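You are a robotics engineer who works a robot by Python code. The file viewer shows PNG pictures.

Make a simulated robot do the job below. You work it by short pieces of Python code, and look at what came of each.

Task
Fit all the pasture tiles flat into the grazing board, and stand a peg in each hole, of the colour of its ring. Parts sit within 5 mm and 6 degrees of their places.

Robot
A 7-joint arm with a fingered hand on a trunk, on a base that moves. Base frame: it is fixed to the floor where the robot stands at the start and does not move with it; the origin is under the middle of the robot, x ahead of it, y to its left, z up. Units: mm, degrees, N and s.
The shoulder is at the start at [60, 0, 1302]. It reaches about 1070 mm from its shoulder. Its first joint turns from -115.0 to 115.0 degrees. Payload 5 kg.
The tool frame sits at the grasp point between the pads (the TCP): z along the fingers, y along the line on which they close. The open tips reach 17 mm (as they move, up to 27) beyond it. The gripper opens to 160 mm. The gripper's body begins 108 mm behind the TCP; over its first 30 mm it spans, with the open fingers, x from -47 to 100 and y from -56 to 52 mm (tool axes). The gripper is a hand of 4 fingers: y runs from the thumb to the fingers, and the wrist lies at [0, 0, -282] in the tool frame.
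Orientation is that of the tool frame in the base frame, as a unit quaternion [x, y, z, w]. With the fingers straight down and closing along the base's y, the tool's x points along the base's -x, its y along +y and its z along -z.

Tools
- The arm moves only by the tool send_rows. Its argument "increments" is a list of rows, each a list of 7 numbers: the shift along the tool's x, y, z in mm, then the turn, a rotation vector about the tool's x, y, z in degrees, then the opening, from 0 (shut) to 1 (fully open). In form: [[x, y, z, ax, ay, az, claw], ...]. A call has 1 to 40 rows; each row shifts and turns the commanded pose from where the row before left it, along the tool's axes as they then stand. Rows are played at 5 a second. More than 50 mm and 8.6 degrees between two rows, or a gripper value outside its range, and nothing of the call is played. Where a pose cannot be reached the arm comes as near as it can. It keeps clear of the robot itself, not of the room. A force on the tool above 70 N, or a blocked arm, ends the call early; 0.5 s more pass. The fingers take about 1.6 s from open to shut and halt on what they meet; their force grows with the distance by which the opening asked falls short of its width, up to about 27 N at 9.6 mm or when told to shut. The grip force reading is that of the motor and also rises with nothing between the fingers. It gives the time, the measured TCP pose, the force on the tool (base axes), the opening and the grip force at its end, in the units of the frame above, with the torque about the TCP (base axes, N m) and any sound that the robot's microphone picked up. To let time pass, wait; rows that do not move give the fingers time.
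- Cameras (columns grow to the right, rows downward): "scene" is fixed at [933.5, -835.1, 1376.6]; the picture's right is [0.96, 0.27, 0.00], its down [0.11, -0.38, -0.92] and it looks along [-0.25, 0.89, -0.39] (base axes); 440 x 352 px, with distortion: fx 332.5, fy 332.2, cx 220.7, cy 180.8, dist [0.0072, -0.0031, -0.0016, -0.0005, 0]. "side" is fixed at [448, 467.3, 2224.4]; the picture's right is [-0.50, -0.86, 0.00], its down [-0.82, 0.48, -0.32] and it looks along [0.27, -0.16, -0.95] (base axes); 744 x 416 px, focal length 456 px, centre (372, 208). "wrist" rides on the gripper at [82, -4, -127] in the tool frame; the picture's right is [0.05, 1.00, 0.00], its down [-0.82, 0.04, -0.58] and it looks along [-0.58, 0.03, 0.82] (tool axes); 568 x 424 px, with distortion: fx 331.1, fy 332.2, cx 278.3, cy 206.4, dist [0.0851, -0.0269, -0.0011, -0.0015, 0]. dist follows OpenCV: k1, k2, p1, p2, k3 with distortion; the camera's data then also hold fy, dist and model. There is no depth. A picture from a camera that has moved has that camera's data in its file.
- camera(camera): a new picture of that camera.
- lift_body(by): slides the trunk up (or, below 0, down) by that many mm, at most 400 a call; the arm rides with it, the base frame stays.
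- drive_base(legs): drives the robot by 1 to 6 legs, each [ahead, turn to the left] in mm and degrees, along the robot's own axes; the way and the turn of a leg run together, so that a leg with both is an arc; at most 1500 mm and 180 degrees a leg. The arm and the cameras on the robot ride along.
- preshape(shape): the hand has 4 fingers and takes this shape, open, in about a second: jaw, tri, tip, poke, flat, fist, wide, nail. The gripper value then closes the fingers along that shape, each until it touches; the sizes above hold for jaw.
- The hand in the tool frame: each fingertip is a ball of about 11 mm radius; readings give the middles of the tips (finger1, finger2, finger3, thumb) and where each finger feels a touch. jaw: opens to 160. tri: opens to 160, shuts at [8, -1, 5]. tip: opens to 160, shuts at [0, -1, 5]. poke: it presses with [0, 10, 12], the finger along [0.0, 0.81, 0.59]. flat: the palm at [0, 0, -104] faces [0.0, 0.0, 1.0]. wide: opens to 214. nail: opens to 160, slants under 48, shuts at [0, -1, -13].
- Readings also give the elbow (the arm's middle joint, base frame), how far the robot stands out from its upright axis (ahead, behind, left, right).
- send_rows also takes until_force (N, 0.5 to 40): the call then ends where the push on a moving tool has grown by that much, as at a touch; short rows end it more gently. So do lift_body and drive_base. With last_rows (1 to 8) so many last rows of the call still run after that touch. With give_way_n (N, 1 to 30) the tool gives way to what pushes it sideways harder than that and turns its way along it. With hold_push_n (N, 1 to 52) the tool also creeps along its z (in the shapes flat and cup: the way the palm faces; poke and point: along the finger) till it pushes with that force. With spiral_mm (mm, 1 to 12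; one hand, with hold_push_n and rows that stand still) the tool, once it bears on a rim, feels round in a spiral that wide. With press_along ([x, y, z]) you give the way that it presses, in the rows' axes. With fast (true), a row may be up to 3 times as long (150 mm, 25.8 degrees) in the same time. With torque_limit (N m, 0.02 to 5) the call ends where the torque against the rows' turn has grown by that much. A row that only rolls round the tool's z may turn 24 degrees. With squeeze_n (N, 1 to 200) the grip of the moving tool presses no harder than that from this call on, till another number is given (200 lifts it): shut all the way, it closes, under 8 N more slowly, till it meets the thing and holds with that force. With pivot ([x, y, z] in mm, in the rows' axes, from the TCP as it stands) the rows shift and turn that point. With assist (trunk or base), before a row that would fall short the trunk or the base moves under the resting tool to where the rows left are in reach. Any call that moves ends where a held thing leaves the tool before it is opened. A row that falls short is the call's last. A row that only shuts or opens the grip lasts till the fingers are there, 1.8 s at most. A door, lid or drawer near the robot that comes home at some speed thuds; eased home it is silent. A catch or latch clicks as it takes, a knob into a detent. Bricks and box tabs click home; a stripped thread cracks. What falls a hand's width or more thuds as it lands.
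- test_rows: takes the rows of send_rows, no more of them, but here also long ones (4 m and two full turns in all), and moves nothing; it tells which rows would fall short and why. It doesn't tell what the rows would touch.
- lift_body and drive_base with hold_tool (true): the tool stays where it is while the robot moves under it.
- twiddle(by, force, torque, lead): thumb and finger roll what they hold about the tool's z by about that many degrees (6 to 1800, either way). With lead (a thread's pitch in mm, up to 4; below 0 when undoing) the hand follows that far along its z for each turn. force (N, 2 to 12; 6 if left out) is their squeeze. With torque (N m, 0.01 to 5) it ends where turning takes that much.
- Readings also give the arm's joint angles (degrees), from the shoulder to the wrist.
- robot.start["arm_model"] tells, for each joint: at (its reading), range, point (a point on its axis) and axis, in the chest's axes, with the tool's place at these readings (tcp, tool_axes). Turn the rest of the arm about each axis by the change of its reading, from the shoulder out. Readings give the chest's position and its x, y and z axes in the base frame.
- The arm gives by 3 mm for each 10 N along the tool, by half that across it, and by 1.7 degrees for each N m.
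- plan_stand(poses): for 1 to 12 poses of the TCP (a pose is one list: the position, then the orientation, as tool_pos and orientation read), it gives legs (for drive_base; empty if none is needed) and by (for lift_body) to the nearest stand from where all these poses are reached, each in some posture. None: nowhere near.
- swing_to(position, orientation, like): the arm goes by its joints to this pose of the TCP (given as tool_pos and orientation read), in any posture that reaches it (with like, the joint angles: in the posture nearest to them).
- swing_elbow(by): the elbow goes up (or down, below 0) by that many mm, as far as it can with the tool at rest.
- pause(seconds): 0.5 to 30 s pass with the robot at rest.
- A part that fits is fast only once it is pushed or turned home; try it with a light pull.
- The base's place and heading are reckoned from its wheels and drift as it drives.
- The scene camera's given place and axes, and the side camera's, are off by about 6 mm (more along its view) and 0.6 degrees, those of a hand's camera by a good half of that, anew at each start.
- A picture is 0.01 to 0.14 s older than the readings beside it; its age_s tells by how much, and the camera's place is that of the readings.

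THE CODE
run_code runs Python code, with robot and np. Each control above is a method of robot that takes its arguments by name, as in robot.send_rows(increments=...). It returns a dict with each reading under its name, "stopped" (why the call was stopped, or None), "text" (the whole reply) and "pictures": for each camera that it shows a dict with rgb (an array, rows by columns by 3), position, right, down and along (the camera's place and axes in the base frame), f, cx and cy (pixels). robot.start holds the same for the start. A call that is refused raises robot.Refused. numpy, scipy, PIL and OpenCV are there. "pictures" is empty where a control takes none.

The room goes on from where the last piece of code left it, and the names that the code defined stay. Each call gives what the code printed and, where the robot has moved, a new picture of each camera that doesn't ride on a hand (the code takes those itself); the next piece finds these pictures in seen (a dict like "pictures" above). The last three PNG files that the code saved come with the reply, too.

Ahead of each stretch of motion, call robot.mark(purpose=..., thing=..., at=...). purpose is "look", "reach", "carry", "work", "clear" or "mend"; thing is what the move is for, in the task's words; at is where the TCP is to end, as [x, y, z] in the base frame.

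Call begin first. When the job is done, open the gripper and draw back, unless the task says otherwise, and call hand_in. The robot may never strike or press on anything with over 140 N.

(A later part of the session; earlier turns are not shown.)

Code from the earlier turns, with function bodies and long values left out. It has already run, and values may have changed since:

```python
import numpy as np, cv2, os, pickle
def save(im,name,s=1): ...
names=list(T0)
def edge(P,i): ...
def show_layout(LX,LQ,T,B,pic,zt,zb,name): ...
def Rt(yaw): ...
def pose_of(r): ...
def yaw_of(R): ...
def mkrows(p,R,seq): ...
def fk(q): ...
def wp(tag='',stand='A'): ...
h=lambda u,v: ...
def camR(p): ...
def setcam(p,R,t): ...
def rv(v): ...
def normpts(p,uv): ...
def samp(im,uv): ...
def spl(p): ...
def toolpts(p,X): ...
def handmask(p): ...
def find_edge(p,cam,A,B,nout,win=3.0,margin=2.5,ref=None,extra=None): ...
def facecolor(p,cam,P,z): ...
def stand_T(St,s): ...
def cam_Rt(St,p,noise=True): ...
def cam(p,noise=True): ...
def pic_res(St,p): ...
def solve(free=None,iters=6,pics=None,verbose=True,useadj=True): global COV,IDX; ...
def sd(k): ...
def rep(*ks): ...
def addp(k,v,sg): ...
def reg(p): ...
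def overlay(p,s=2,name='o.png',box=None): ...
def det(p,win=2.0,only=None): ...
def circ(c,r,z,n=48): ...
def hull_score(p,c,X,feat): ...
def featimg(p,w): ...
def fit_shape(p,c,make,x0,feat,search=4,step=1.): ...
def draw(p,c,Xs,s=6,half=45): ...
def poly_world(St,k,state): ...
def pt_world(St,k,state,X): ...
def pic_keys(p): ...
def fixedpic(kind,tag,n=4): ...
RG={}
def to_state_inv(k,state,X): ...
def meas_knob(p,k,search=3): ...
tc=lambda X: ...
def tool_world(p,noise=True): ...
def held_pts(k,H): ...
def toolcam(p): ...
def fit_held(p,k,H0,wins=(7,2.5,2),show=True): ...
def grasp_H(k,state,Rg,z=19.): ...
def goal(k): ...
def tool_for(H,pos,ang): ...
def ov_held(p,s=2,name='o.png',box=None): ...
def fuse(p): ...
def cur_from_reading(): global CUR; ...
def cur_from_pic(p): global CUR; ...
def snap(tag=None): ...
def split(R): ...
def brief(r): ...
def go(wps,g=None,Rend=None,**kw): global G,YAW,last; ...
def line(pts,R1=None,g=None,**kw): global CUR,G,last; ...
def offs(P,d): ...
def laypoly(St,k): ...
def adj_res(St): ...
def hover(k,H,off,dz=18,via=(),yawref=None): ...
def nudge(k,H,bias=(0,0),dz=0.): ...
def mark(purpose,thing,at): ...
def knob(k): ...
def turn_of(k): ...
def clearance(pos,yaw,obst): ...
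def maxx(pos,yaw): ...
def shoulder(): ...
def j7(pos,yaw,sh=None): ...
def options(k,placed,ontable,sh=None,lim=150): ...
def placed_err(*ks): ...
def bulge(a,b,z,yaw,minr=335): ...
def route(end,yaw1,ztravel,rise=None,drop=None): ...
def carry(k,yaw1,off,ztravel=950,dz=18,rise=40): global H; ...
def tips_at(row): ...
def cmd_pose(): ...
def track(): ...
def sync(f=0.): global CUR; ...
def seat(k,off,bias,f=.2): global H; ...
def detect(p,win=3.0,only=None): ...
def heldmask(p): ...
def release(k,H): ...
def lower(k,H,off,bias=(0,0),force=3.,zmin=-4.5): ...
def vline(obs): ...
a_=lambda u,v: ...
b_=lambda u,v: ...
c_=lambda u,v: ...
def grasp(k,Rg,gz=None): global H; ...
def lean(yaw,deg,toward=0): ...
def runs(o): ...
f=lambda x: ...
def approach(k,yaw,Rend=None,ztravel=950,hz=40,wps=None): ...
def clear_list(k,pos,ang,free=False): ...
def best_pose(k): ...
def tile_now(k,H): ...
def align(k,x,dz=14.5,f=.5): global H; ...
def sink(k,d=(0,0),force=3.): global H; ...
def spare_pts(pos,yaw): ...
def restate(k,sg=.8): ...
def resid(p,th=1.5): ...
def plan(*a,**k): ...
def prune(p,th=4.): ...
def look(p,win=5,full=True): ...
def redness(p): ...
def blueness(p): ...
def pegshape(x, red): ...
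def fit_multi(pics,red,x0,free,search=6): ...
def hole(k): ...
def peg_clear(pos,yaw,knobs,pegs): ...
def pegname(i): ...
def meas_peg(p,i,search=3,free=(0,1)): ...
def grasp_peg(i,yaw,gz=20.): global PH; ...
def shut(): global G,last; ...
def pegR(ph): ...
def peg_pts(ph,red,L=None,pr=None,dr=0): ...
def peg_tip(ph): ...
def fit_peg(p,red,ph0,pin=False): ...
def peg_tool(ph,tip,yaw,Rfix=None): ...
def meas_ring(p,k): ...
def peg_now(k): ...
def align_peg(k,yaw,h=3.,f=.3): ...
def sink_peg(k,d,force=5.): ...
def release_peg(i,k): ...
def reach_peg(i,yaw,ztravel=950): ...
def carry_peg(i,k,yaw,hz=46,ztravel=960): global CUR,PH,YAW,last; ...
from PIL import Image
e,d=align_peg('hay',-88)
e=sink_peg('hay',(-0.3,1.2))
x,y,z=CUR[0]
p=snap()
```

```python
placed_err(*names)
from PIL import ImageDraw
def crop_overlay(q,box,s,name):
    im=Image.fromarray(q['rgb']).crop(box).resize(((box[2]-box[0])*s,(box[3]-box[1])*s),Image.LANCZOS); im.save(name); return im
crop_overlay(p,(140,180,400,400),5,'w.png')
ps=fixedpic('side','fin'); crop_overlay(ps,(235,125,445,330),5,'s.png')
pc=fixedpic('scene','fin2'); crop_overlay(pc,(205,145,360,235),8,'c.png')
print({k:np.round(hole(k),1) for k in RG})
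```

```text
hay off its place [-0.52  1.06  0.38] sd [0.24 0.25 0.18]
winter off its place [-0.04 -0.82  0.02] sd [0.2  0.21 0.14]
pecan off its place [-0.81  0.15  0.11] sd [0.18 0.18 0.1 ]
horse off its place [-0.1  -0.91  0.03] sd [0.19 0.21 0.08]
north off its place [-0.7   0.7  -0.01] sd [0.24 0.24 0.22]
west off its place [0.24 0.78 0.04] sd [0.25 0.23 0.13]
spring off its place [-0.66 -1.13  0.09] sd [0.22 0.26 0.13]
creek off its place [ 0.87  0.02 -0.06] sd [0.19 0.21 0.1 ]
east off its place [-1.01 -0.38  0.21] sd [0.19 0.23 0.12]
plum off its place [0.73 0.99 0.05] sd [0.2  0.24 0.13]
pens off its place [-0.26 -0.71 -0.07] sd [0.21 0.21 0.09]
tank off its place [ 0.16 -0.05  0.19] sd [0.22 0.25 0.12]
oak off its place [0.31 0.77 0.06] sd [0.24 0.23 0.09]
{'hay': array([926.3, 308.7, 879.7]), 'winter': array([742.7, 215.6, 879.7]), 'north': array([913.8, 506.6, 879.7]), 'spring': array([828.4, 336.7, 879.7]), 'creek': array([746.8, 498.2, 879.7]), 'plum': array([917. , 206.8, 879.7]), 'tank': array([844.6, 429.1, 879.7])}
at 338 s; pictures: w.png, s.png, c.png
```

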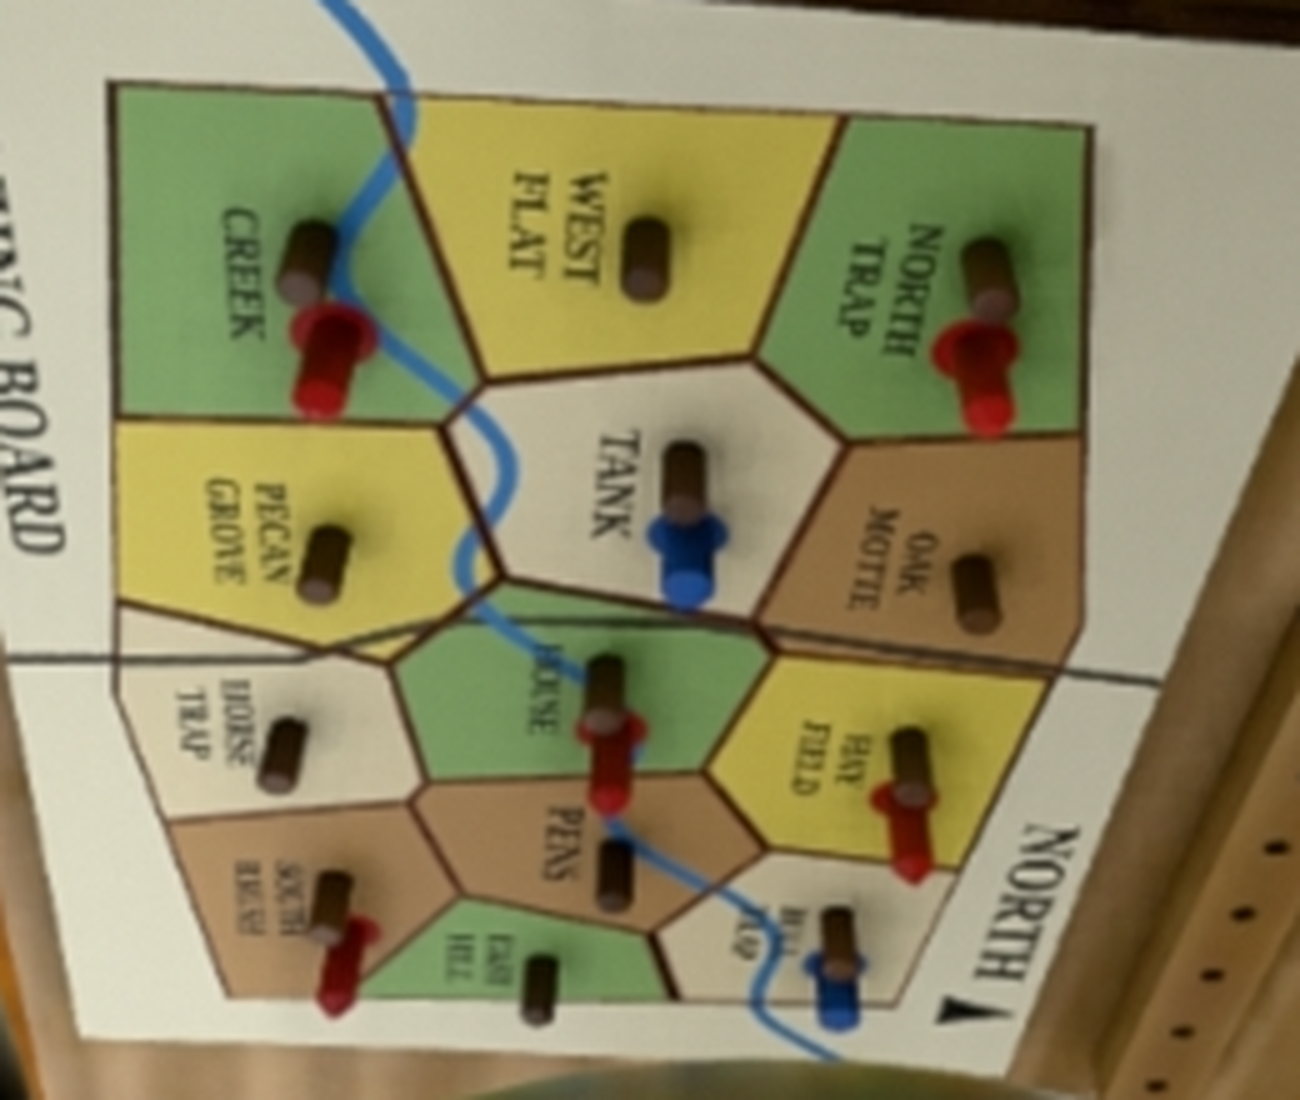

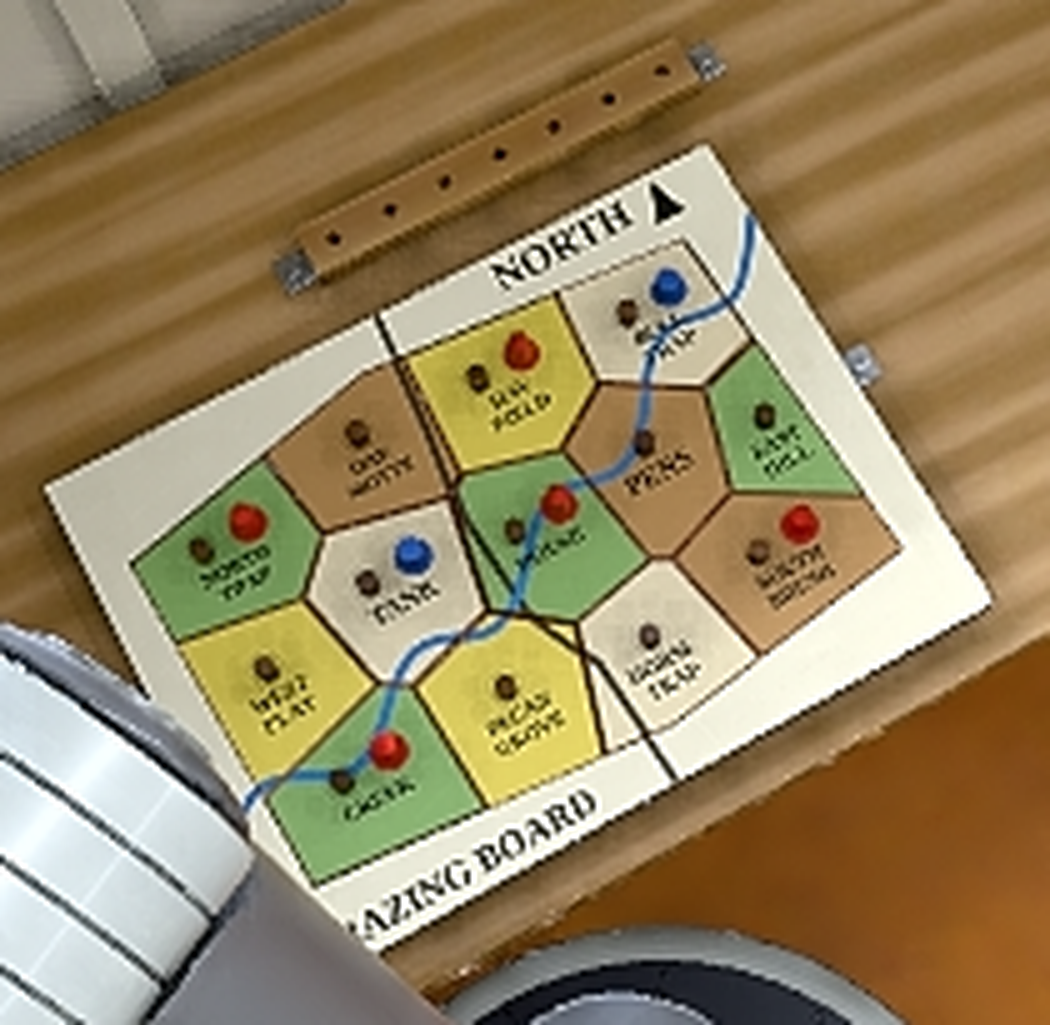

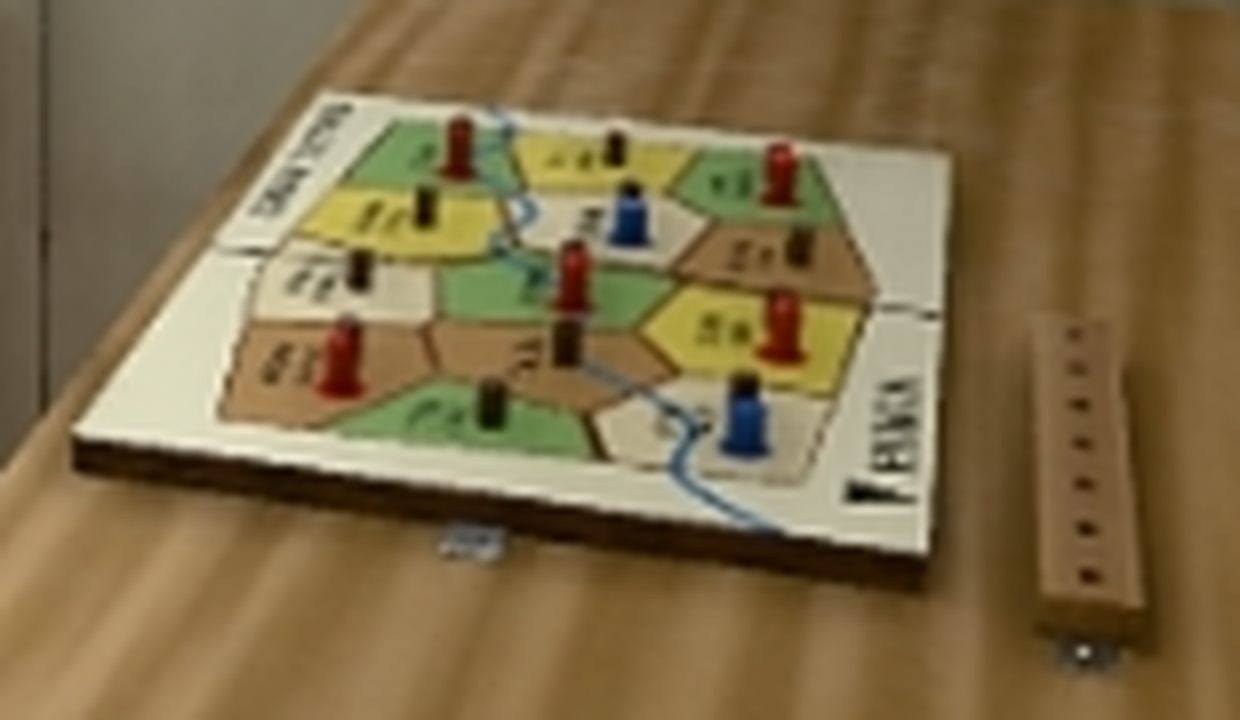

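Request:
hand_in()

```text
Handed in.
```

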